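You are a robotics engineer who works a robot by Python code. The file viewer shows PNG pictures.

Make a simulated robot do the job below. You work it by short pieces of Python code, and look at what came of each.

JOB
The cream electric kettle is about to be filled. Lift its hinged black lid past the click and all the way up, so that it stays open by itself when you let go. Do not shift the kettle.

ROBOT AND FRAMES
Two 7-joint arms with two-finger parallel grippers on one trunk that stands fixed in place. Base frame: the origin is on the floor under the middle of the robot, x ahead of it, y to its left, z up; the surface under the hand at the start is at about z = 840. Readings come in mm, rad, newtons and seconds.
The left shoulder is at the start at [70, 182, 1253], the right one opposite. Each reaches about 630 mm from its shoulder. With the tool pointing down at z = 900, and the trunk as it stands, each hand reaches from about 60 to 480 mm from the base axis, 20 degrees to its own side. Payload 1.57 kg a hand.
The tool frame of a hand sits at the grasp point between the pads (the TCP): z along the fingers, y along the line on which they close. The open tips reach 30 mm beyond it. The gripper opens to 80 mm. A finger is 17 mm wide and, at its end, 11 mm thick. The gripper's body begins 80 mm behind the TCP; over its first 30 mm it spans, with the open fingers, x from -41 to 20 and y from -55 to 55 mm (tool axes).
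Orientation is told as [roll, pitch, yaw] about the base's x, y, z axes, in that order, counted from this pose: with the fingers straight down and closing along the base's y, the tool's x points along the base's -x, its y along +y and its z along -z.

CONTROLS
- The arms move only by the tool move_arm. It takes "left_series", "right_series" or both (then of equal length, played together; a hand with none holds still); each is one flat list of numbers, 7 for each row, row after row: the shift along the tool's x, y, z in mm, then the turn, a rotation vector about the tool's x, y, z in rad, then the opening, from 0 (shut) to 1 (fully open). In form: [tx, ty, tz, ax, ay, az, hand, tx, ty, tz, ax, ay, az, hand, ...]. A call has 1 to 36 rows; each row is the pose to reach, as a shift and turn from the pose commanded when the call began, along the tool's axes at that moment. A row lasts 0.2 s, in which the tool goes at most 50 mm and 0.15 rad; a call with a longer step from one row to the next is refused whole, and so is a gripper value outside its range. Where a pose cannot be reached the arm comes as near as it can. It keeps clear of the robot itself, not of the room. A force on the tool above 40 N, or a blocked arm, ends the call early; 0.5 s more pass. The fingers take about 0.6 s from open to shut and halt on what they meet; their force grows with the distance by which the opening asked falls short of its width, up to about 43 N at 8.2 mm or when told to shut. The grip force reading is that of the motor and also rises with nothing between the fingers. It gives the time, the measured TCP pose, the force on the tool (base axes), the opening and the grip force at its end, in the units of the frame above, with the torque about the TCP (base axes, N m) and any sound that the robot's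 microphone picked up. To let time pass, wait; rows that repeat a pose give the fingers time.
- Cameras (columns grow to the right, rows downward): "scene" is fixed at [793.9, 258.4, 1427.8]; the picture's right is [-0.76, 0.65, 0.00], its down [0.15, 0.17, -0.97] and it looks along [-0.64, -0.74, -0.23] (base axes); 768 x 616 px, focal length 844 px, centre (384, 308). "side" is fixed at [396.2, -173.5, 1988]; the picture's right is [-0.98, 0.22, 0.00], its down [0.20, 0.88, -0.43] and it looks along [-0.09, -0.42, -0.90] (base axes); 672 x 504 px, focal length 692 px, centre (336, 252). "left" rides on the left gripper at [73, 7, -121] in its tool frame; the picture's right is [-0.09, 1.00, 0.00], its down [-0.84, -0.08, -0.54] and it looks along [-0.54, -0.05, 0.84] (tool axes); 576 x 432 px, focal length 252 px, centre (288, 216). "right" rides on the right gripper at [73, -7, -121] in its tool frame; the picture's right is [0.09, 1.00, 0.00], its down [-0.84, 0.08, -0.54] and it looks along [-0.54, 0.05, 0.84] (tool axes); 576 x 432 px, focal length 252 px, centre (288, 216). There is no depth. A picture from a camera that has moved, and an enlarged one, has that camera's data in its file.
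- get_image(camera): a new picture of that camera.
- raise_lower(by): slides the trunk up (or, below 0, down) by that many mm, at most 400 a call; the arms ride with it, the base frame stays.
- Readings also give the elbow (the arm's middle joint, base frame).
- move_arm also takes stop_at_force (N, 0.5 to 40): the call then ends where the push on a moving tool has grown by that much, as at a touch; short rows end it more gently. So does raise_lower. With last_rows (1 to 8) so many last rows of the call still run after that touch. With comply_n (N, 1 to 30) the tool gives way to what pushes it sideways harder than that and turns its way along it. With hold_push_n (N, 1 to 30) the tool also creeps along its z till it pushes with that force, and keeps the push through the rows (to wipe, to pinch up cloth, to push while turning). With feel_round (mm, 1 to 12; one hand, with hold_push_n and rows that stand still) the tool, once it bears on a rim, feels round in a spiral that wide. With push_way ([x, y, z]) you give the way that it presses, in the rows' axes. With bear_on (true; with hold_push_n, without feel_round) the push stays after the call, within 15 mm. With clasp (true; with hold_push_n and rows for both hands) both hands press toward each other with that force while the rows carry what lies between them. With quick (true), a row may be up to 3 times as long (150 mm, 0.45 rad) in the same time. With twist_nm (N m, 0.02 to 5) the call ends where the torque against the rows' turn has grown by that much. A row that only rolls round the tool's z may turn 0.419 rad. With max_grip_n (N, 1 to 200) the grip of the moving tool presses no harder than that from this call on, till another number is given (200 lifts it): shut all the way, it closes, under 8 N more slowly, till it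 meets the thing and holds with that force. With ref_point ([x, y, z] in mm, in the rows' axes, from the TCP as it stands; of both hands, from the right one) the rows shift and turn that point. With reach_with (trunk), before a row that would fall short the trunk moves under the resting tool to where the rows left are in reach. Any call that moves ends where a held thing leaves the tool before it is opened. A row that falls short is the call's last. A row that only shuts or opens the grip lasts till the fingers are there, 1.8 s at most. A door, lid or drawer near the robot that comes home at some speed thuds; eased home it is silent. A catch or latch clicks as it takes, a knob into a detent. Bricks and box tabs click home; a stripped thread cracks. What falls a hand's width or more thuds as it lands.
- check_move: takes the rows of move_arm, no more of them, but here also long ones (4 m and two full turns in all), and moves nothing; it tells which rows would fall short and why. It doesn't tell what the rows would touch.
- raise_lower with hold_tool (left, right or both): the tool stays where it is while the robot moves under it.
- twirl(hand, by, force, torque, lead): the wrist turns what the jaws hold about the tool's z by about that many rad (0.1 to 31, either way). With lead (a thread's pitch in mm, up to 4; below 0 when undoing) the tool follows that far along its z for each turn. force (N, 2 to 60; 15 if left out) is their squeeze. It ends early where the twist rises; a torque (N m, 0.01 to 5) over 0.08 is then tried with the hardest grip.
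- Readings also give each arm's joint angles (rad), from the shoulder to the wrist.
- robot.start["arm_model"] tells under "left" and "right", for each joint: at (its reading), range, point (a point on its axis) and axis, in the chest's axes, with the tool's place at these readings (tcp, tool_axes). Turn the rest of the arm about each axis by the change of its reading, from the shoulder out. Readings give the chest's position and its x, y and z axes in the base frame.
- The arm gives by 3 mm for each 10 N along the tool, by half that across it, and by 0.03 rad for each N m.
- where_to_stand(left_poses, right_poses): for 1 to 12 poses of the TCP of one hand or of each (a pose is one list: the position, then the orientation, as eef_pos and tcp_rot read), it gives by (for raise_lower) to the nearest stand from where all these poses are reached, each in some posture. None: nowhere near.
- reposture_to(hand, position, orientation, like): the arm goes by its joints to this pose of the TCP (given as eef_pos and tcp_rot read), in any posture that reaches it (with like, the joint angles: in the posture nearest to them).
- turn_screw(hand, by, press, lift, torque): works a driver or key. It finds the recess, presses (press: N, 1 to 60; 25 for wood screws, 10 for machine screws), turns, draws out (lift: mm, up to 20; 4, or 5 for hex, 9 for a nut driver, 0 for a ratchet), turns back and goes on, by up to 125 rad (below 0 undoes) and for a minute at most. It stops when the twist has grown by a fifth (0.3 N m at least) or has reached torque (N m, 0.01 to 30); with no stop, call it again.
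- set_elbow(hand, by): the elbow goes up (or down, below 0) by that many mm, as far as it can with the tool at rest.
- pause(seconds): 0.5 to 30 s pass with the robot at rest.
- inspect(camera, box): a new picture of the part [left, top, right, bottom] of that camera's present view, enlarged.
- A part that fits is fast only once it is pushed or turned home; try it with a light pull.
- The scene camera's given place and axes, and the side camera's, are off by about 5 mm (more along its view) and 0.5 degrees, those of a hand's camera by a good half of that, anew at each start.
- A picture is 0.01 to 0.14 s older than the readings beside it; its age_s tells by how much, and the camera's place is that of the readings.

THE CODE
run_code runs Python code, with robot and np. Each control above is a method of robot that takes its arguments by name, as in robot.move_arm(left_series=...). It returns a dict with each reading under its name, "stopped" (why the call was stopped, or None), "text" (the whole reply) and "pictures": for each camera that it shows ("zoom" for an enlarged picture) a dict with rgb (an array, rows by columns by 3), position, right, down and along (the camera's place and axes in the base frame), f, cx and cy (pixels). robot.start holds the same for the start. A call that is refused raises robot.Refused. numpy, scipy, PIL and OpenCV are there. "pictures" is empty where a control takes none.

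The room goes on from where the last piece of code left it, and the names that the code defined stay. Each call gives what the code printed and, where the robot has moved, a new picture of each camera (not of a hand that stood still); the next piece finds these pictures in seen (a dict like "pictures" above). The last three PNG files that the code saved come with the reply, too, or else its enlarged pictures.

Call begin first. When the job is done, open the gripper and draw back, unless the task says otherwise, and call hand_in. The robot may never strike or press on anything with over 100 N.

Request:
begin()

```text
The code runs in /workdir/runs/start0.
time_s: 0.0
left_eef_pos: [278.1, -26.9, 1330.9]
left_tcp_rot: [-0.002, -0.001, 0.003]
left_contact_force: [0.5, 0.0, 0.6]
left_moment: [-0.02, -0.02, 0.02]
left_opening: 80.0
left_grip_force: 0.1
left_joint angles: [2.674, -0.204, -1.972, 0.726, -0.391, 2.007, -2.162]
left_elbow: [171.3, 116.9, 1437.4]
right_eef_pos: [159.3, -453.4, 1239.2]
right_tcp_rot: [0.002, 0.003, 0.0]
right_contact_force: [0.3, -0.1, 0.9]
right_moment: [-0.02, -0.03, 0.02]
right_opening: 79.7
right_grip_force: 0.0
right_joint angles: [0.649, 2.328, -0.52, 1.449, 2.14, -1.876, -0.466]
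right_elbow: [0.8, -346.5, 1381.3]
trunk travel left (down, up): [-890.0, 50.0]
chest position: [1.5, -3.1, 1253.0]
chest axes: [[1.0, 0.0, -0.001], [0.0, 1.0, 0.0024], [0.001, -0.0024, 1.0]]
at 0 s; pictures: scene, right, left, side
```

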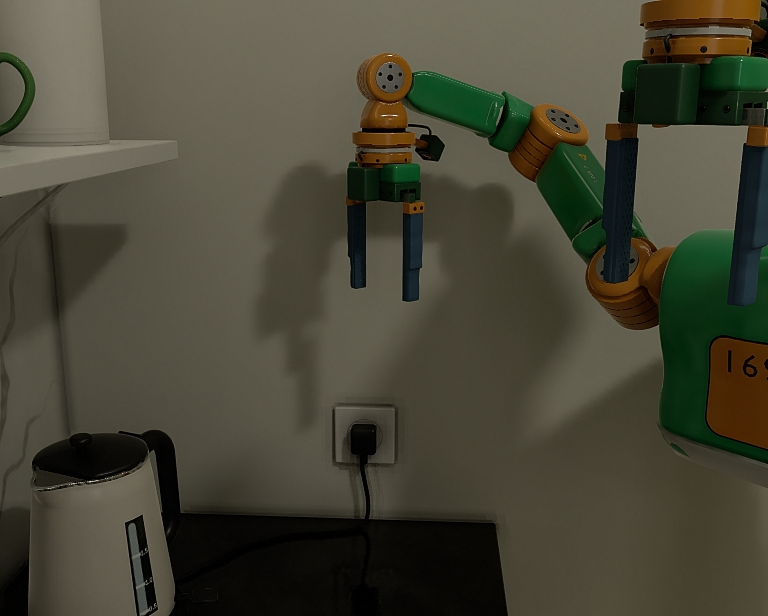

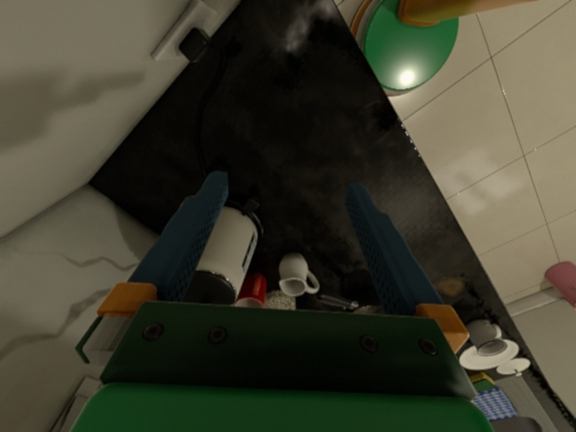

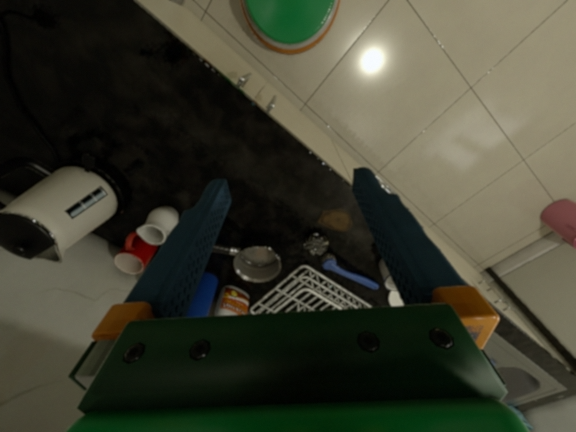

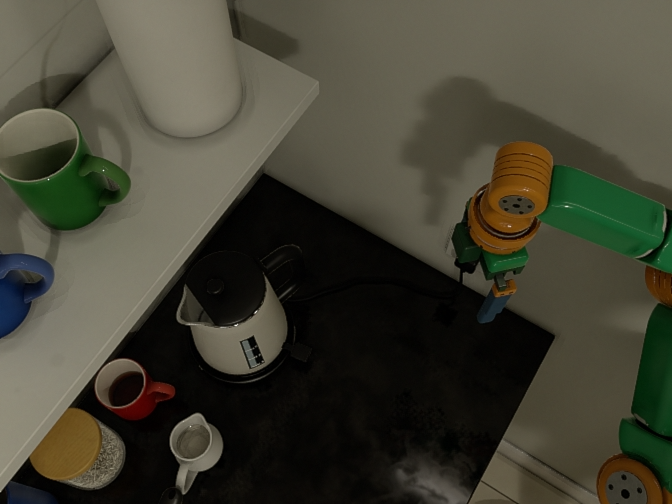

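```python
import numpy as np
from PIL import Image
print(robot.start.keys())
print(robot.start['arm_model'])
r1=robot.inspect(camera='scene', box=[0,390,220,566])
r2=robot.inspect(camera='side', box=[150,220,350,400])
for r in (r1,r2):
    z=r['pictures']['zoom']; print({k:v for k,v in z.items() if k!='rgb'}, z['rgb'].shape)
def br(rgb,g=0.5):
    return (255*(rgb/255.)**g).astype(np.uint8)
Image.fromarray(br(r1['pictures']['zoom']['rgb'])).save('a.png')
Image.fromarray(br(r2['pictures']['zoom']['rgb'])).save('b.png')
```

```text
dict_keys(['stopped', 'text', 'time_s', 'left_eef_pos', 'left_tcp_rot', 'left_contact_force', 'left_moment', 'left_opening', 'left_grip_force', 'left_joint angles', 'left_elbow', 'right_eef_pos', 'right_tcp_rot', 'right_contact_force', 'right_moment', 'right_opening', 'right_grip_force', 'right_joint angles', 'right_elbow', 'trunk travel left (down, up)', 'chest position', 'chest axes', 'pictures', 'arm_model'])
{'left': {'at': [2.67315, -0.20368, -1.97152, 0.72536, -0.3906, 2.00748, -2.16299], 'range': [[-1.15192, 2.96706], [-0.40143, 2.56563], [-2.56563, 2.56563], [0.03491, 2.51327], [-2.86234, 2.86234], [-2.00713, 2.00713], [-3.00197, 3.00197]], 'point': [[68.7, 132.7, -0.4], [68.7, 185.0, -0.6], [97.7, 171.9, 56.8], [171.0, 121.0, 182.9], [205.8, 84.9, 229.2], [275.1, -17.7, 288.1], [275.2, -18.1, 233.1]], 'axis': [[0.0, -1.0, 0.0024], [-0.8927, 0.0011, 0.4506], [-0.4412, 0.2002, -0.8748], [0.8576, 0.3812, -0.3453], [-0.5055, 0.7485, -0.4291], [0.8291, 0.5591, -0.0015], [-0.0026, 0.0065, 1.0]], 'slides': [False, False, False, False, False, False, False], 'tcp': [275.6, -19.1, 78.1], 'tool_axes': [[-1.0, -0.0011, -0.0026], [-0.0011, 1.0, -0.0065], [0.0026, -0.0065, -1.0]]}, 'right': {'at': [0.64926, 2.32914, -0.52046, 1.44845, 2.13977, -1.8771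, -0.46583], 'range': [[-1.15192, 2.96706], [-0.40143, 2.56563], [-2.56563, 2.56563], [0.03491, 2.51327], [-2.86234, 2.86234], [-2.00713, 2.00713], [-3.00197, 3.00197]], 'point': [[68.7, -126.8, 0.2], [68.7, -179.1, 0.3], [41.5, -226.6, 36.3], [-1.8, -345.0, 125.5], [41.4, -387.7, 156.7], [158.1, -446.3, 198.4], [158.1, -446.5, 143.4]], 'axis': [[0.0, -1.0, 0.0024], [-0.7959, -0.0014, -0.6054], [-0.4163, -0.7247, 0.549], [0.0144, 0.5985, 0.801], [0.8515, -0.4273, 0.304], [-0.4494, -0.8933, 0.003], [0.001, -0.0038, -1.0]], 'slides': [False, False, False, False, False, False, False], 'tcp': [158.3, -447.1, -11.6], 'tool_axes': [[-1.0, 0.0002, -0.001], [0.0002, 1.0, -0.0038], [0.001, -0.0038, -1.0]]}}
{'position': array([ 793.9,  258.4, 1427.8]), 'right': array([-0.7565,  0.654 ,  0.    ]), 'down': array([ 0.1513,  0.175 , -0.9729]), 'along': array([-0.6362, -0.736 , -0.2313]), 'f': 2946.7, 'cx': 1340.5, 'cy': -285.5, 'age_s': 0.052} (616, 768, 3)
{'position': array([ 396.2, -173.5, 1988. ]), 'right': array([-0.9759,  0.2181,  0.    ]), 'down': array([ 0.1972,  0.8824, -0.4272]), 'along': array([-0.0932, -0.4169, -0.9041]), 'f': 1938.6, 'cx': 576.8, 'cy': 89.6, 'age_s': 0.025} (504, 672, 3)
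at 0 s; pictures: a.png, b.png
```

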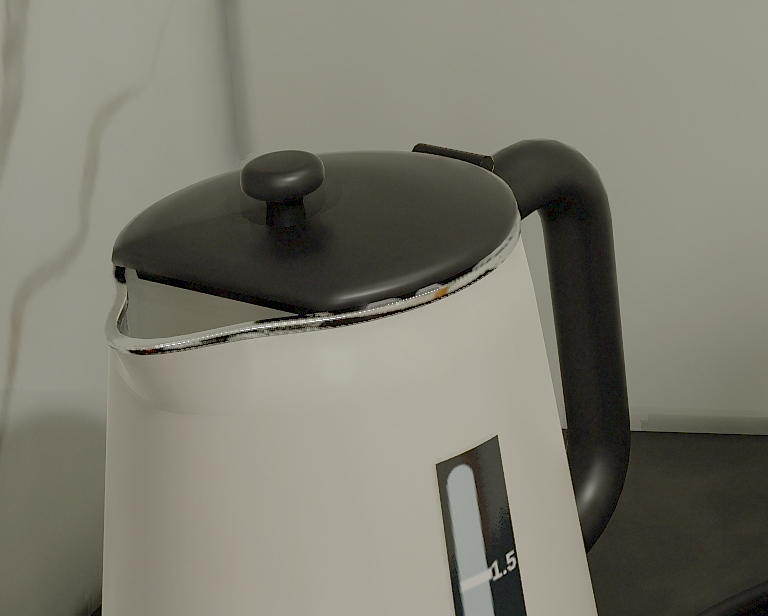

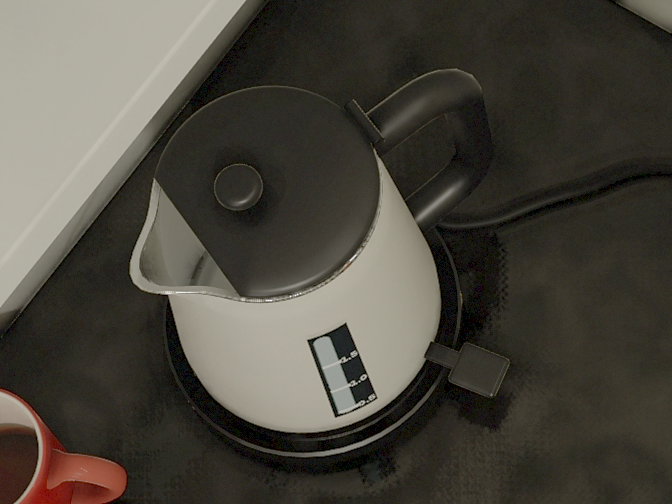

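```python
def ray(c,u,v):
    d=np.array(c['along'])+np.array(c['right'])*(u-c['cx'])/c['f']+np.array(c['down'])*(v-c['cy'])/c['f']
    return np.array(c['position'],float), d/np.linalg.norm(d)
def tri(*obs):
    A=np.zeros((3,3));b=np.zeros(3);rs=[]
    for c,u,v in obs:
        p,d=ray(c,u,v);M=np.eye(3)-np.outer(d,d);A+=M;b+=M@p;rs.append((p,M))
    x=np.linalg.solve(A,b)
    return x.round(1),[round(float(np.linalg.norm(M@(x-p))),1) for p,M in rs]
def proj(c,x):
    d=np.array(x,float)-c['position']; z=d@c['along']
    return np.array([c['cx']+c['f']*(d@c['right'])/z, c['cy']+c['f']*(d@c['down'])/z]).round(1)
def onz(c,u,v,z):
    p,d=ray(c,u,v); return (p+d*(z-p[2])/d[2]).round(1)
A=r1['pictures']['zoom'];B=r2['pictures']['zoom']
print('knob',tri((A,283,175),(B,238,187)))
print('hinge far',tri((A,416,151),(B,350,104)))
print('hinge near',tri((A,492,164),(B,379,141)))
print('spout',tri((A,118,345),(B,137,283)))
print('lid corner L',tri((A,115,263),(B,157,179)))
print('lid corner R',tri((A,318,314),(B,243,297)))
S=robot.start['pictures']['scene'];D=robot.start['pictures']['side']
print('shelf corner',tri((S,177,141),(D,319,82)))
print('shelf corner low',tri((S,177,158),(D,318,93)))
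print('counter corner',tri((S,496,522),(D,554,336)))
print('socket plug',tri((S,364,440),(D,463,262)))
zs=tri((S,177,141),(D,319,82))[0][2]
print('shelf edge',onz(D,10,470,zs),onz(D,150,290,zs),onz(S,0,166,zs),onz(D,232,38,zs))
print('room corner',onz(D,265,174,840),onz(D,554,336,840),onz(D,470,500,840))
for k in ['left','right']:
    c=robot.start['pictures'][k]
    print(k,proj(c,tri((A,283,175),(B,238,187))[0]))
Image.fromarray(br(robot.start['pictures']['left']['rgb'])).resize((1152,864),Image.LANCZOS).save('a.png')
Image.fromarray(br(robot.start['pictures']['side']['rgb'])).resize((1344,1008),Image.LANCZOS).save('b.png')
```

```text
knob (array([ 486.2, -576.8, 1085.9]), [5.6, 5.6])
hinge far (array([ 425. , -621.2, 1064.1]), [6.8, 6.8])
hinge near (array([ 412.3, -596. , 1064.2]), [5.1, 5.1])
spout (array([ 546.8, -547.6, 1059.7]), [6.1, 6.1])
lid corner L (array([ 529.3, -601.3, 1061.5]), [6.0, 6.0])
lid corner R (array([ 495.9, -528.7, 1060.4]), [6.8, 6.8])
shelf corner (array([ 313.5, -657.7, 1387.9]), [6.9, 6.9])
shelf corner low (array([ 314.7, -658.4, 1368.3]), [6.6, 6.6])
counter corner (array([ -46.2, -462.8,  855.5]), [5.0, 5.0])
socket plug (array([ 102. , -578. ,  983.4]), [4.0, 4.0])
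shelf edge [ 643.7 -313.2 1387.9] [ 512.5 -449.8 1387.9] [ 606.6 -368.7 1387.9] [ 390.3 -735.  1387.9]
room corner [ 375.6 -895.9  840. ] [ -56.  -463.1  840. ] [ 166.6 -237.2  840. ]
left [ 14.3 256.7]
right [200.1 315.9]
at 0 s; pictures: a.png, b.png
```

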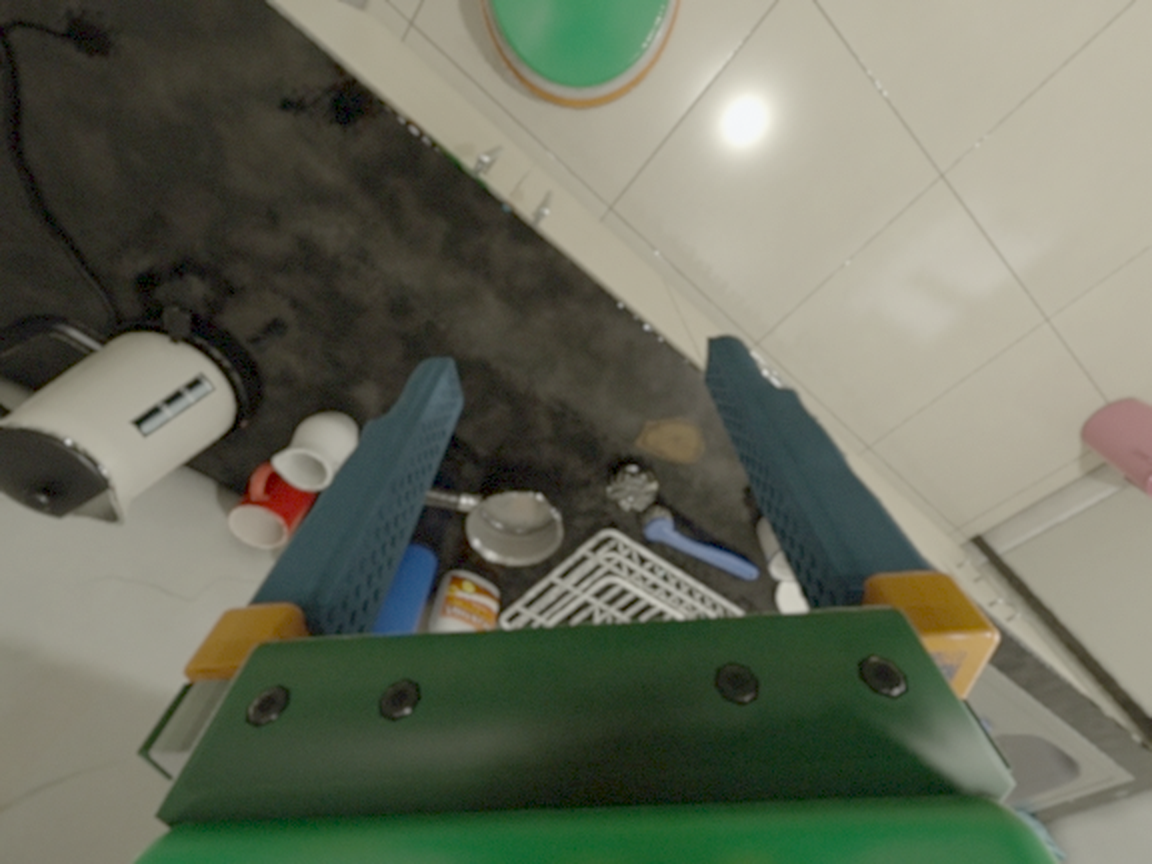

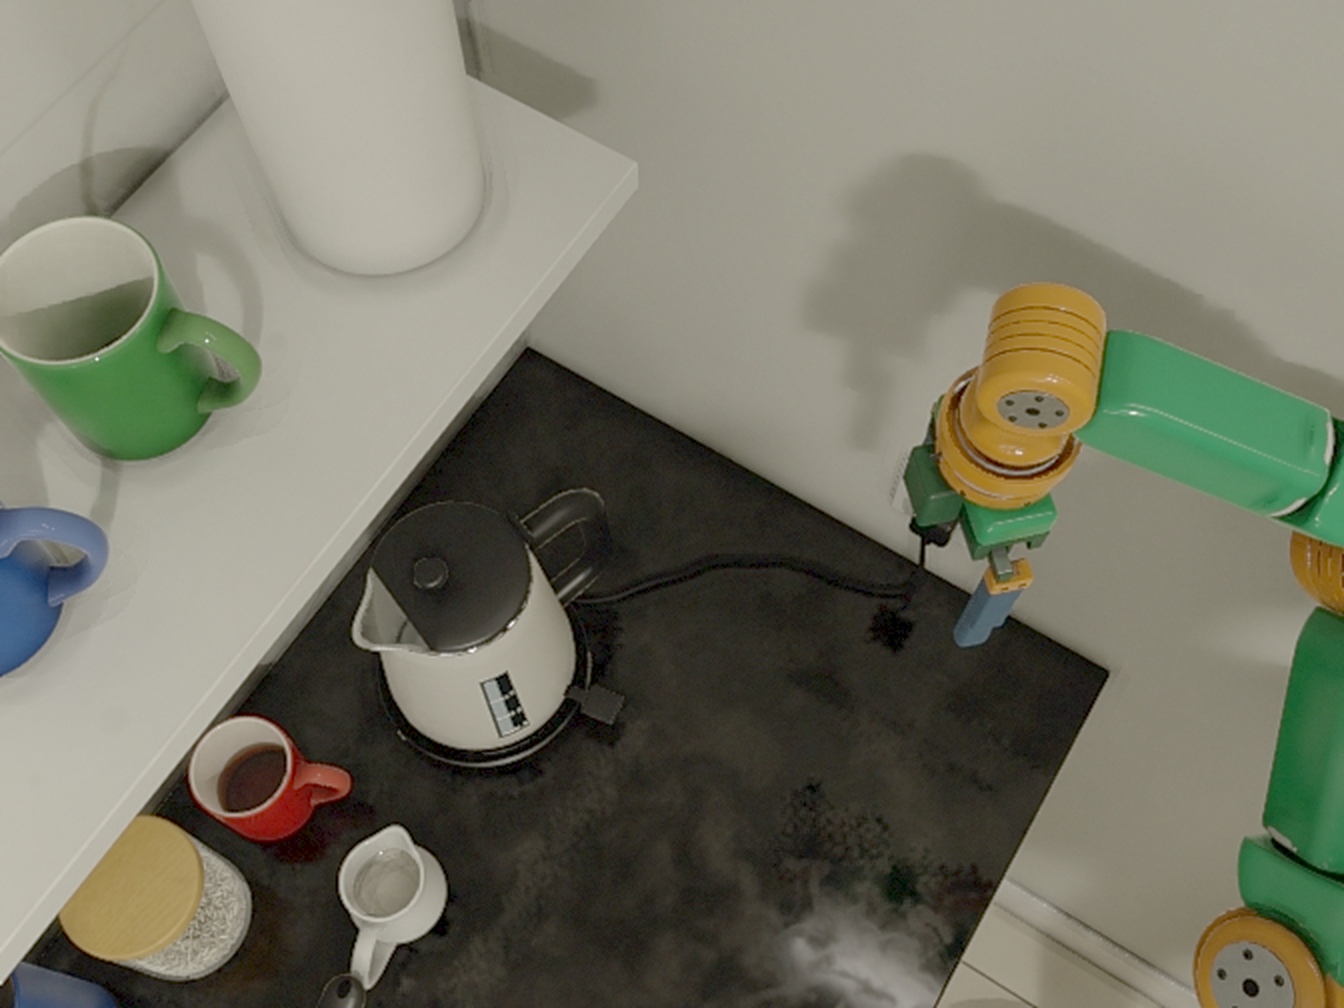

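```python
from scipy.spatial.transform import Rotation as Rot
from scipy.optimize import least_squares
R0=np.diag([-1.,1,-1])
def rpy2R(r): return Rot.from_euler('xyz',r).as_matrix()@R0
def R2rpy(R): return Rot.from_matrix(R@R0.T).as_euler('xyz')
M=robot.start['arm_model']['right']
def fk(q,chest,M=M):
    R=np.eye(3);t=np.zeros(3);pts=[]
    for i in range(7):
        p=np.array(M['point'][i]);ax=np.array(M['axis'][i]);ax=ax/np.linalg.norm(ax)
        pts.append(R@p+t+chest)
        Ri=Rot.from_rotvec(ax*(q[i]-M['at'][i])).as_matrix()
        t=t+R@(p-Ri@p);R=R@Ri
    return R@np.array(M['tcp'])+t+chest, R@np.array(M['tool_axes']).T, np.array(pts)
lo,hi=np.array(M['range']).T
def ik(p,R,chest,q0,w=0.5):
    def f(q):
        P,Q,_=fk(q,chest)
        return np.r_[P-p,200*Rot.from_matrix(Q@R.T).as_rotvec(),w*(q-q0)]
    s=least_squares(f,np.clip(q0,lo+.02,hi-.02),bounds=(lo+.01,hi-.01))
    return s.x,np.linalg.norm(s.fun[:6])
knob=np.array([486.,-577,1086]);hinge=np.array([418.6,-608.6,1064])
u=np.array([0.905,0.425,0]);u/=np.linalg.norm(u);up=np.array([0,0,1.]);a=np.cross(u,up)
Rg=np.column_stack([up,np.cross(a,up),a])
def arc(p,R,th):
    Q=Rot.from_rotvec(a*th).as_matrix();return hinge+Q@(p-hinge),Q@R
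pg=knob-15*a
poses=[list(arc(pg,Rg,t)[0])+list(R2rpy(arc(pg,Rg,t)[1])) for t in np.radians([0,30,60,90,115])]
print(np.round(poses,2))
print(robot.where_to_stand(right_poses=[[float(x) for x in p] for p in poses])['text'])
rng=np.random.default_rng(0)
for cz in (1253,1170,1100):
    ch=np.array([1.5,-3.1,cz]);print('chest',cz)
    for i in range(10):
        q0=np.array(M['at']) if i==0 else rng.uniform(lo,hi)
        q,e=ik(pg,Rg,ch,q0)
        if e<2: print(q.round(2),round(e,1),fk(q,ch)[2][3].round())
print('jug',tri((D,190,436),(robot.start['pictures']['left'],151,234)),'mug',tri((D,121,383),(robot.start['pictures']['left'],129,263)))
```

```text
solution.py:74: UserWarning: Gimbal lock detected. Setting third angle to zero since it is not possible to uniquely determine all angles.
[[ 4.79620e+02 -5.63420e+02  1.08600e+03 -2.01000e+00  1.57000e+00
   0.00000e+00]
 [ 4.60640e+02 -5.72340e+02  1.12027e+03 -1.57000e+00  1.05000e+00
   4.40000e-01]
 [ 4.28690e+02 -5.87340e+02  1.13947e+03 -1.57000e+00  5.20000e-01
   4.40000e-01]
 [ 3.92330e+02 -6.04420e+02  1.13844e+03 -1.57000e+00 -0.00000e+00
   4.40000e-01]
 [ 3.65720e+02 -6.16910e+02  1.12217e+03 -1.57000e+00 -4.40000e-01
   4.40000e-01]]
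by: -100.0
chest 1253
[ 1.04  0.83 -1.45  0.72  2.85  1.07  2.09] 0.0 [ 213. -329. 1174.]
[ 0.92  0.17  1.14  0.72 -2.78 -0.35 -1.09] 0.0 [ 245. -240. 1134.]
[ 0.77  0.3   0.62  0.72 -1.9  -0.5  -1.45] 0.0 [ 226. -260. 1119.]
[ 0.7   0.46  0.16  0.72 -1.4  -0.69 -1.48] 0.0 [ 212. -283. 1119.]
[ 0.75  0.7  -0.55  0.72 -0.84 -0.92 -1.32] 0.0 [ 204. -313. 1139.]
[ 0.9   0.8  -1.08  0.72 -0.51 -1.03 -1.17] 0.0 [ 207. -325. 1159.]
chest 1170
[ 1.24  0.01  1.44  1.09  2.85 -0.06 -0.92] 0.0 [ 277. -206. 1102.]
[ 1.16  1.04 -1.3   1.09 -0.21 -1.18 -1.38] 0.0 [ 192. -359. 1124.]
[ 1.25  0.    1.47  1.09  2.57 -0.07 -0.67] 0.0 [ 278. -205. 1104.]
[ 1.81  0.27  2.56  1.09  1.04 -0.73 -0.27] 0.0 [ 276. -253. 1202.]
chest 1100
[-0.94  2.56 -0.1   1.19  0.72 -0.95 -0.75] 0.0 [ 229. -305. 1189.]
[ 1.06  1.01 -0.78  1.19  2.85  1.17  1.34] 0.0 [ 191. -359. 1051.]
[0.95 0.31 0.51 1.19 2.15 0.69 0.58] 0.0 [ 247. -260.  997.]
[ 1.28  0.02  1.18  1.19 -1.3  -0.25 -2.99] 0.0 [ 282. -207. 1047.]
[ 1.51 -0.03  1.54  1.19 -0.   -0.02  1.64] 0.0 [ 289. -198. 1087.]
[ 1.48 -0.03  1.5   1.19  2.28  0.04 -0.6 ] 0.0 [ 288. -198. 1082.]
[ 1.48 -0.03  1.51  1.19 -0.79 -0.04  2.47] 0.0 [ 288. -198. 1083.]
[ 1.43 -0.02  1.41  1.19 -1.23 -0.09  2.99] 0.0 [ 287. -199. 1073.]
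[ 1.48 -0.03  1.51  1.19  2.36  0.04 -0.69] 0.0 [ 288. -198. 1083.]
[-1.11  2.16  0.69  1.19 -2.85  1.17  1.94] 0.0 [ 197. -356. 1144.]
jug (array([ 568.6, -412.6,  923.5]), [0.2, 0.2]) mug (array([ 664.2, -517.1,  921.5]), [0.5, 0.5])
at 0 s; pictures: scene, side
```

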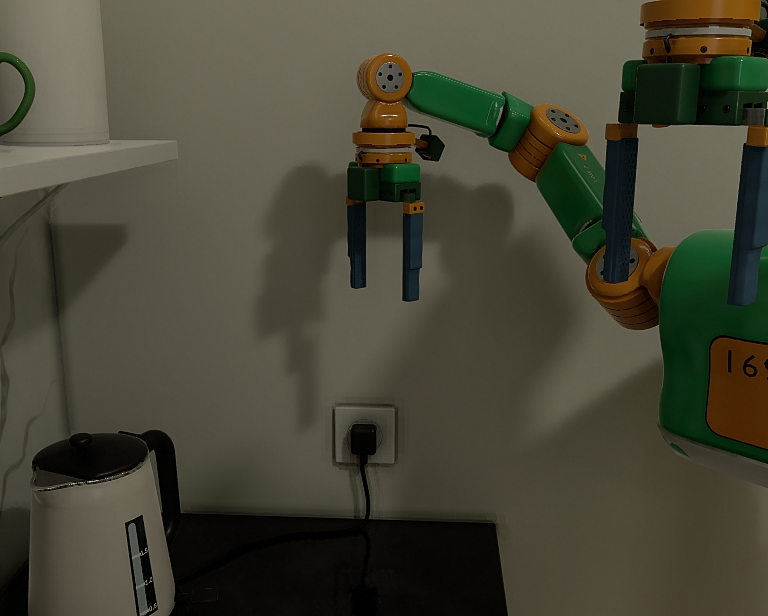

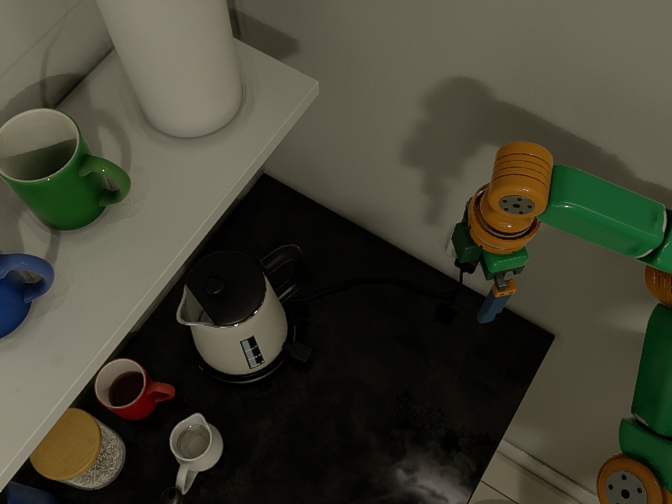

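```python
import warnings; warnings.filterwarnings('ignore')
ch=np.array([1.5,-3.1,1173])
def tilt(R,ang): # pitch fingers down by ang, about tool y
    return R@Rot.from_rotvec([0,-ang,0]).as_matrix()
Rp=tilt(Rg,np.radians(15)); print(Rp[:,2])
pp=knob-120*a+np.array([0,0,50])
qs=np.array(robot.start['right_joint angles'])
qg,e=ik(pp,Rp,ch,np.array([1.1,1.1,-1.2,1.3,-0.2,-1.2,-1.3]));print(qg.round(2),e)
def wall(p): return (p[0]+p[1]+520)*0.707
def shelf(p): return -((p[0]-313.5)*0.722-(p[1]+657.7)*0.692)
for s in np.linspace(0,1,11):
    P,Q,pts=fk(qs+(qg-qs)*s,ch); tip=P+30*Q[:,2]
    print(round(s,1),'tip',tip.round(),'wall',round(wall(tip)),round(wall(pts[3])),round(wall(pts[5])),'shelf',round(shelf(tip)),'elb',pts[3].round(),'wr',pts[5].round(),'kettle',round(np.linalg.norm(tip[:2]-[470,-584])))
```

```text
[ 0.41059034 -0.87431589 -0.25881905]
[ 1.27  1.17 -1.12  1.79  0.16 -1.76 -1.72] 0.0017749737202894225
0.0 tip [ 160. -450. 1131.] wall 163 121 163 shelf 254 elb [  -0. -348. 1298.] wr [ 160. -449. 1371.] kettle 337
0.1 tip [ 156. -477. 1100.] wall 140 114 164 shelf 239 elb [   5. -364. 1277.] wr [ 173. -461. 1338.] kettle 332
0.2 tip [ 158. -501. 1072.] wall 125 111 172 shelf 221 elb [  14. -378. 1256.] wr [ 190. -466. 1307.] kettle 323
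0.3 tip [ 168. -522. 1049.] wall 117 112 188 shelf 198 elb [  27. -388. 1236.] wr [ 210. -464. 1278.] kettle 308
0.4 tip [ 188. -540. 1033.] wall 119 118 211 shelf 172 elb [  42. -395. 1217.] wr [ 233. -454. 1252.] kettle 285
0.5 tip [ 217. -554. 1024.] wall 130 127 239 shelf 141 elb [  60. -400. 1200.] wr [ 257. -438. 1231.] kettle 254
0.6 tip [ 256. -562. 1025.] wall 151 141 271 shelf 108 elb [  80. -401. 1184.] wr [ 280. -416. 1214.] kettle 216
0.7 tip [ 301. -562. 1035.] wall 184 157 306 shelf 76 elb [ 102. -399. 1172.] wr [ 302. -389. 1202.] kettle 170
0.8 tip [ 351. -551. 1055.] wall 226 177 342 shelf 47 elb [ 125. -394. 1163.] wr [ 322. -358. 1194.] kettle 123
0.9 tip [ 401. -529. 1087.] wall 277 199 378 shelf 25 elb [ 148. -387. 1156.] wr [ 338. -322. 1191.] kettle 88
1.0 tip [ 447. -495. 1128.] wall 334 223 413 shelf 16 elb [ 171. -376. 1153.] wr [ 349. -285. 1190.] kettle 92
at 0 s; pictures: none, as the robot has not moved
```

```python
last=robot.start
def cur(r=None):
    r=r or last
    return np.array(r['right_eef_pos'],float), rpy2R(r['right_tcp_rot'])
def rows_for(poses,op,base=None):
    P,Q=base or cur(); out=[]
    for i,(p,R) in enumerate(poses):
        o=op[i] if hasattr(op,'__len__') else op
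        out+=list(Q.T@(p-P))+list(Rot.from_matrix(Q.T@R).as_rotvec())+[o]
    return [float(x) for x in out]
def line(p0,Ra,p1,Rb,ds=25,da=0.1):
    rv=Rot.from_matrix(Ra.T@Rb).as_rotvec()
    n=int(max(1,np.ceil(np.linalg.norm(p1-p0)/ds),np.ceil(np.linalg.norm(rv)/da)))
    return [(p0+(p1-p0)*s,Ra@Rot.from_rotvec(rv*s).as_matrix()) for s in np.arange(1,n+1)/n]
def show(r):
    print({k:r[k] for k in ['stopped','time_s','right_eef_pos','right_tcp_rot','right_contact_force','right_moment','right_opening','right_grip_force','right_joint angles','right_elbow','chest position'] if k in r})
    for l in r['text'].split('\n'):
        if 'sound' in l.lower() or 'click' in l.lower() or 'short' in l.lower(): print('>>',l)
ch=np.array([1.5,-3.1,1253])
pp=knob-150*a-20*u+np.array([0,0,130])
qg,e=ik(pp,Rp,ch,np.array([1.1,1.1,-1.2,1.3,-0.2,-1.2,-1.3]));print(qg.round(2),e)
path=[]
N=32
for s in np.arange(1,N+1)/N:
    P,Q,pts=fk(qs+(qg-qs)*s,ch)
    P=P+np.array([15,15,50])*np.sin(np.pi*s)
    path.append((P,Q))
    tip=P+30*Q[:,2]
    if round(s*N)%4==0: print(round(s,2),'tip',tip.round(),'wall',round(wall(tip)),round(wall(pts[3])),'shelf',round(shelf(tip)),'kettle',round(np.linalg.norm(tip[:2]-[470,-584])))
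rows=rows_for(path,0.6)
print(robot.check_move(right_series=rows)['text'])
```

```text
[ 1.25  1.25 -1.11  2.02  0.19 -1.9  -1.67] 0.0020807835070727984
0.12 tip [ 156. -473. 1192.] wall 144 113 shelf 242 kettle 333
0.25 tip [ 163. -493. 1177.] wall 134 111 shelf 222 kettle 320
0.38 tip [ 183. -511. 1167.] wall 136 114 shelf 195 kettle 296
0.5 tip [ 217. -526. 1161.] wall 149 124 shelf 161 kettle 260
0.62 tip [ 262. -534. 1160.] wall 176 138 shelf 123 kettle 214
0.75 tip [ 315. -530. 1166.] wall 216 157 shelf 87 kettle 164
0.88 tip [ 369. -512. 1182.] wall 267 181 shelf 61 kettle 124
1.0 tip [ 416. -476. 1208.] wall 326 207 shelf 51 kettle 121
every row is in reach
at 0 s; pictures: scene, side
```

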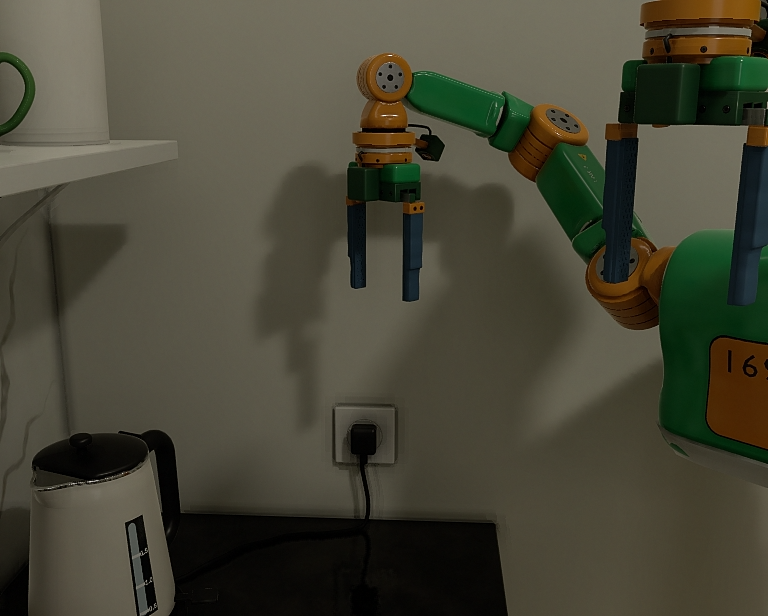

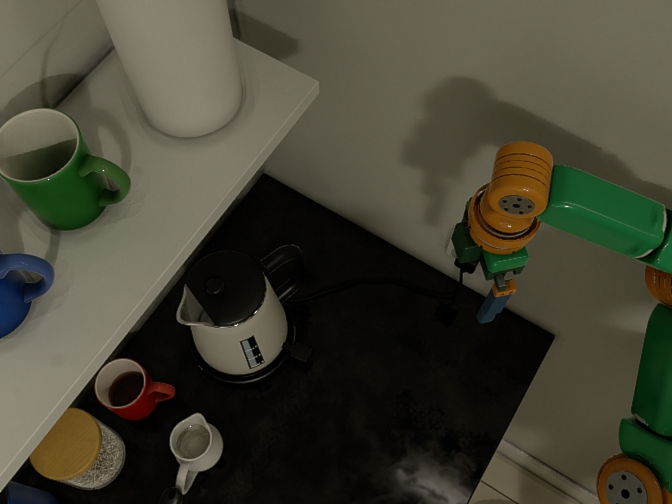

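```python
last=robot.move_arm(right_series=rows_for(path[:16],0.6)); show(last)
if last['stopped'] is None and wall(last['right_elbow'])>90:
    last=robot.move_arm(right_series=rows_for(path[16:],0.6)); show(last)
```

```text
{'stopped': None, 'time_s': 4.3, 'right_eef_pos': [223.5, -510.0, 1186.3], 'right_tcp_rot': [-0.15, 0.562, 0.901], 'right_contact_force': [0.8, -0.8, -1.2], 'right_moment': [-0.02, 0.01, 0.0], 'right_opening': 48.0, 'right_grip_force': 0.0, 'right_joint angles': [0.187, 2.208, -0.321, 1.682, 1.634, -1.613, -1.014], 'right_elbow': [68.6, -362.1, 1379.1], 'chest position': [1.6, -2.5, 1253.1]}
{'stopped': None, 'time_s': 8.1, 'right_eef_pos': [404.0, -448.1, 1215.2], 'right_tcp_rot': [0.002, 1.304, 2.006], 'right_contact_force': [-0.4, -0.2, -0.8], 'right_moment': [-0.01, -0.03, 0.03], 'right_opening': 48.0, 'right_grip_force': 0.1, 'right_joint angles': [-0.485, 2.325, 0.195, 2.026, 0.792, -1.525, -0.958], 'right_elbow': [163.7, -336.2, 1376.8], 'chest position': [3.5, -1.1, 1252.2]}
at 8 s; pictures: scene, right, side
```

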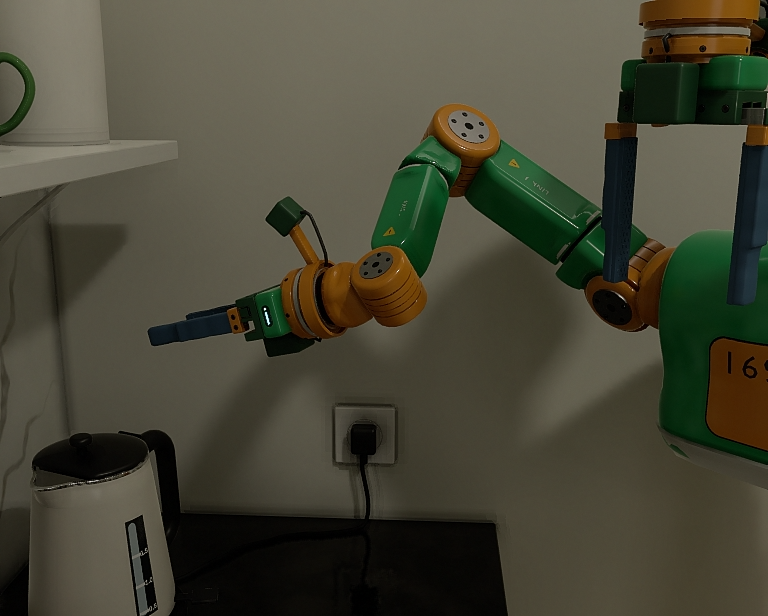

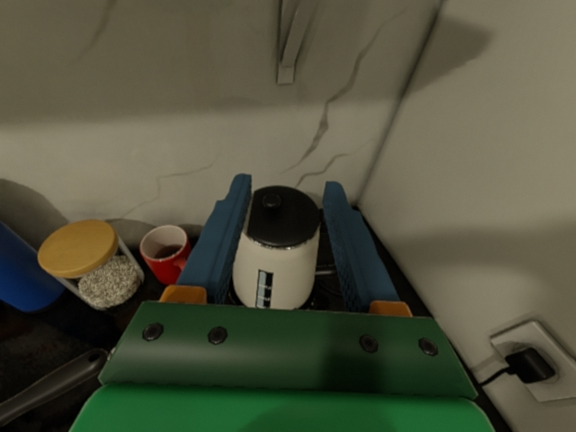

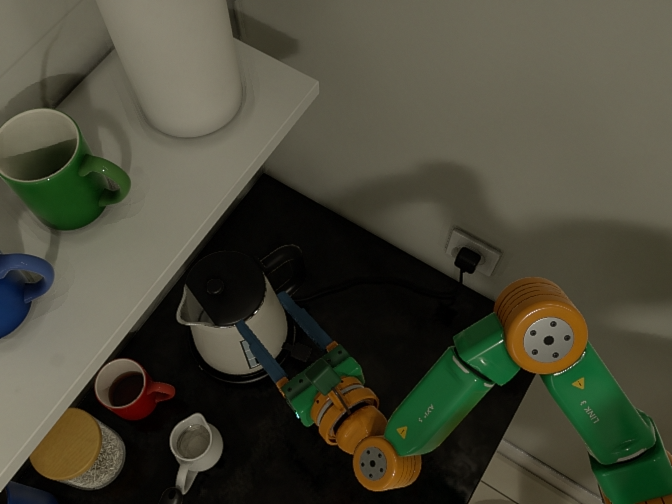

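```python
views=[]
def snap(name=None,half=70,ctr=None):
    c=robot.get_image(camera='right')['pictures']['right']
    uv=proj(c,ctr if ctr is not None else np.array([470,-585,1070.]))
    x0=int(np.clip(uv[0]-half,0,576-2*half));y0=int(np.clip(uv[1]-half*0.75,0,432-1.5*half))
    z=robot.inspect(camera='right',box=[x0,y0,x0+2*half,y0+int(1.5*half)])['pictures']['zoom']
    views.append(z)
    if name: Image.fromarray(br(z['rgb'])).resize((z['rgb'].shape[1]*2,z['rgb'].shape[0]*2),Image.LANCZOS).save(name)
    print(len(views)-1,z['rgb'].shape,np.round(z['position'],1),z['f'],z['cx'],z['cy'])
    return z
last=robot.move_arm(right_series=[0,0,0,0,0,0,1]*3)
snap('a.png')
last=robot.raise_lower(by=-70); show(last)
snap('b.png')
```

```text
0 (432, 576, 3) [ 369.3 -356.6 1319.5] 1036.5 316.8 275.7
{'stopped': None, 'time_s': 10.4, 'right_eef_pos': [404.1, -451.1, 1144.8], 'right_tcp_rot': [0.0, 1.301, 2.012], 'right_contact_force': [-0.8, -0.1, -1.5], 'right_moment': [0.01, -0.04, 0.0], 'right_opening': 80.0, 'right_grip_force': 0.0, 'right_joint angles': [-0.476, 2.313, 0.19, 2.035, 0.78, -1.522, -0.965], 'right_elbow': [156.7, -340.2, 1305.4], 'chest position': [2.5, -1.4, 1183.6]}
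1 (432, 576, 3) [ 370.1 -358.7 1249.5] 1036.5 304.5 440.2
at 10 s; pictures: scene, right, left, side, a.png, b.png
```

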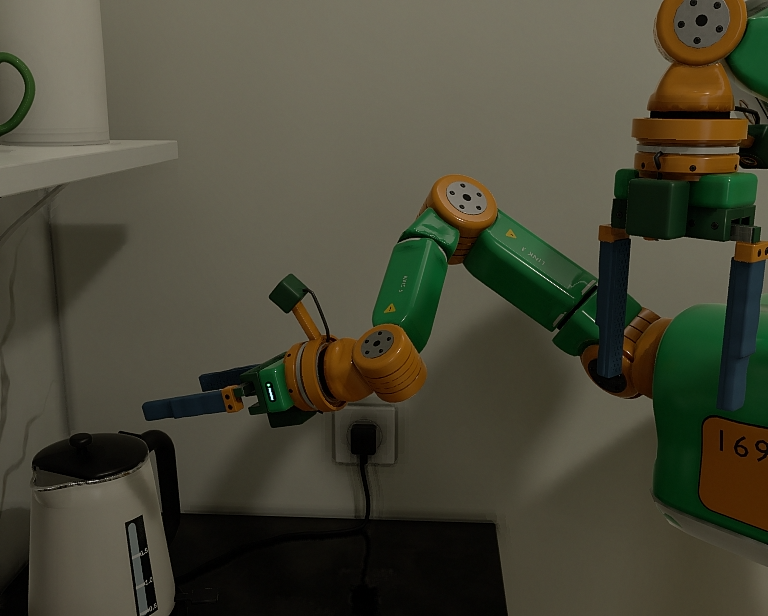

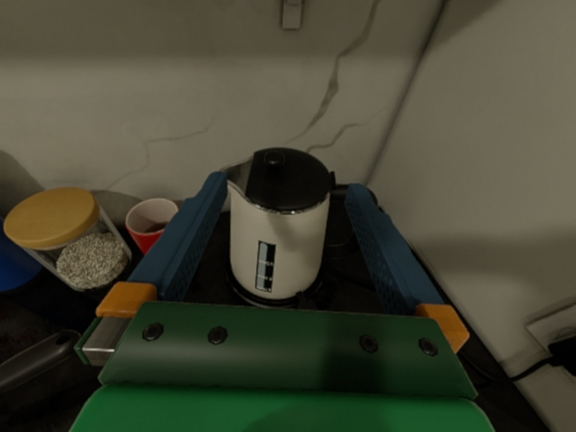

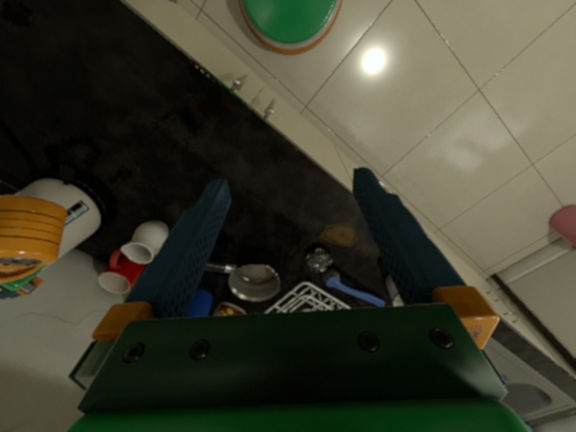

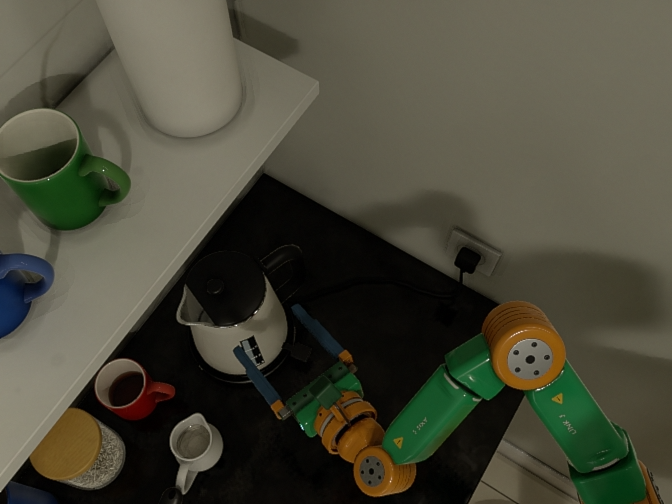

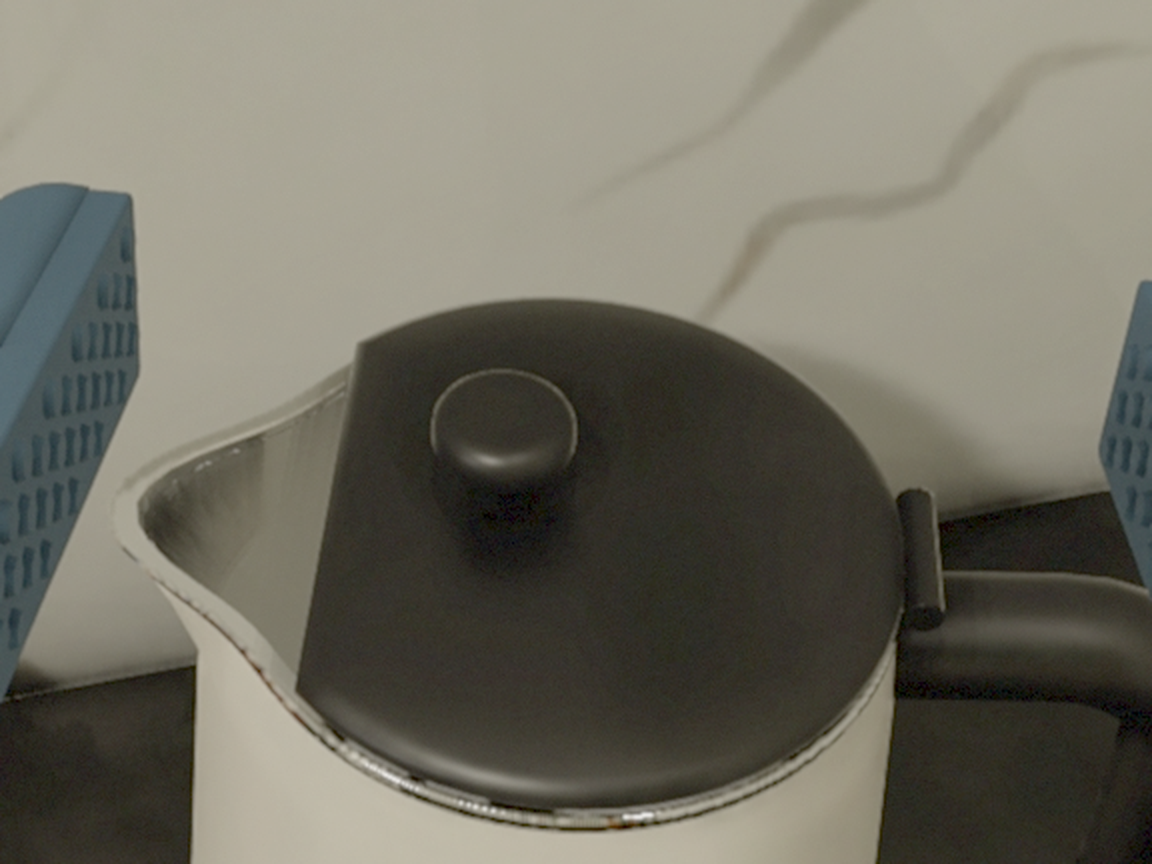

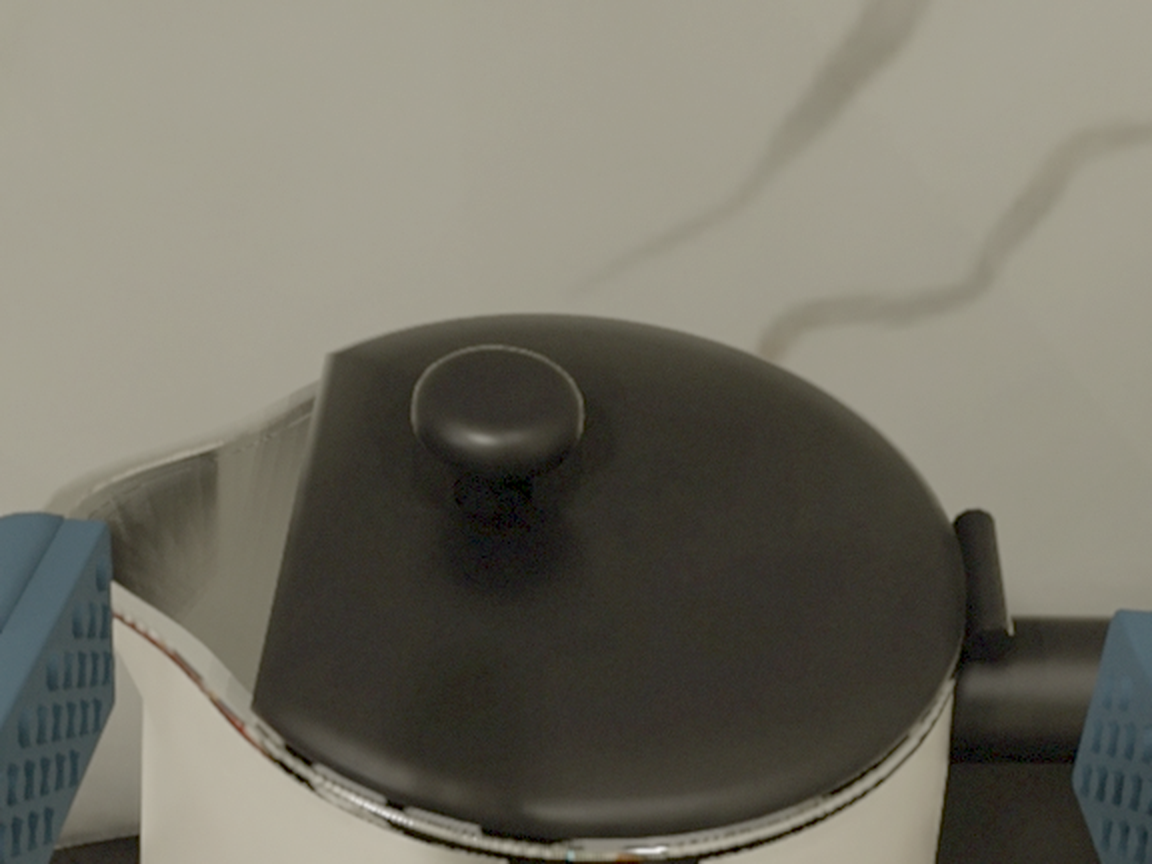

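```python
def goto(p,R,op,ds=20,da=0.08,**kw):
    global last
    P,Q=cur(); ps=line(P,Q,np.array(p,float),R,ds,da)
    last=robot.move_arm(right_series=rows_for(ps,op),**kw); show(last); return last
print('knob',tri((views[0],504/2,428/2),(views[1],497/2,412/2)))
goto(knob-30*a-25*u+[0,0,55],tilt(Rg,np.radians(20)),1)
snap('a.png',half=110)
goto(knob-100*a-20*u+[0,0,55],Rg,1)
goto(knob-100*a-20*u+[0,0,5],Rg,1)
snap('b.png',half=100)
```

```text
knob (array([ 477.6, -572.2, 1078.3]), [0.0, 0.0])
{'stopped': None, 'time_s': 12.1, 'right_eef_pos': [452.1, -560.6, 1143.1], 'right_tcp_rot': [-0.004, 1.229, 1.999], 'right_contact_force': [-0.6, -0.2, -0.7], 'right_moment': [0.03, -0.02, -0.02], 'right_opening': 80.0, 'right_grip_force': 0.1, 'right_joint angles': [-0.677, 2.246, 0.197, 1.353, 0.852, -1.007, -1.316], 'right_elbow': [172.6, -349.5, 1282.5], 'chest position': [2.7, -3.2, 1183.0]}
2 (432, 576, 3) [ 420.5 -477.1 1252.5] 659.6 324.7 167.6
{'stopped': None, 'time_s': 13.5, 'right_eef_pos': [423.2, -493.8, 1140.5], 'right_tcp_rot': [-0.555, 1.567, 1.459], 'right_contact_force': [0.4, -0.3, -0.8], 'right_moment': [-0.03, 0.0, -0.01], 'right_opening': 80.0, 'right_grip_force': 0.1, 'right_joint angles': [-0.737, 2.297, 0.129, 1.845, 0.435, -1.55, -0.784], 'right_elbow': [183.4, -345.2, 1277.7], 'chest position': [2.4, -2.1, 1184.0]}
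{'stopped': None, 'time_s': 14.5, 'right_eef_pos': [425.8, -494.6, 1091.2], 'right_tcp_rot': [-2.562, 1.569, -0.549], 'right_contact_force': [-0.2, 0.4, -1.0], 'right_moment': [-0.02, -0.02, -0.02], 'right_opening': 80.0, 'right_grip_force': 0.1, 'right_joint angles': [-0.995, 2.321, 0.194, 1.749, 0.4, -1.576, -0.641], 'right_elbow': [208.4, -336.7, 1250.9], 'chest position': [2.8, -2.4, 1184.0]}
3 (432, 576, 3) [ 381.4 -382.6 1163.9] 725.6 296.6 339.8
at 14 s; pictures: scene, right, side, a.png, b.png
```

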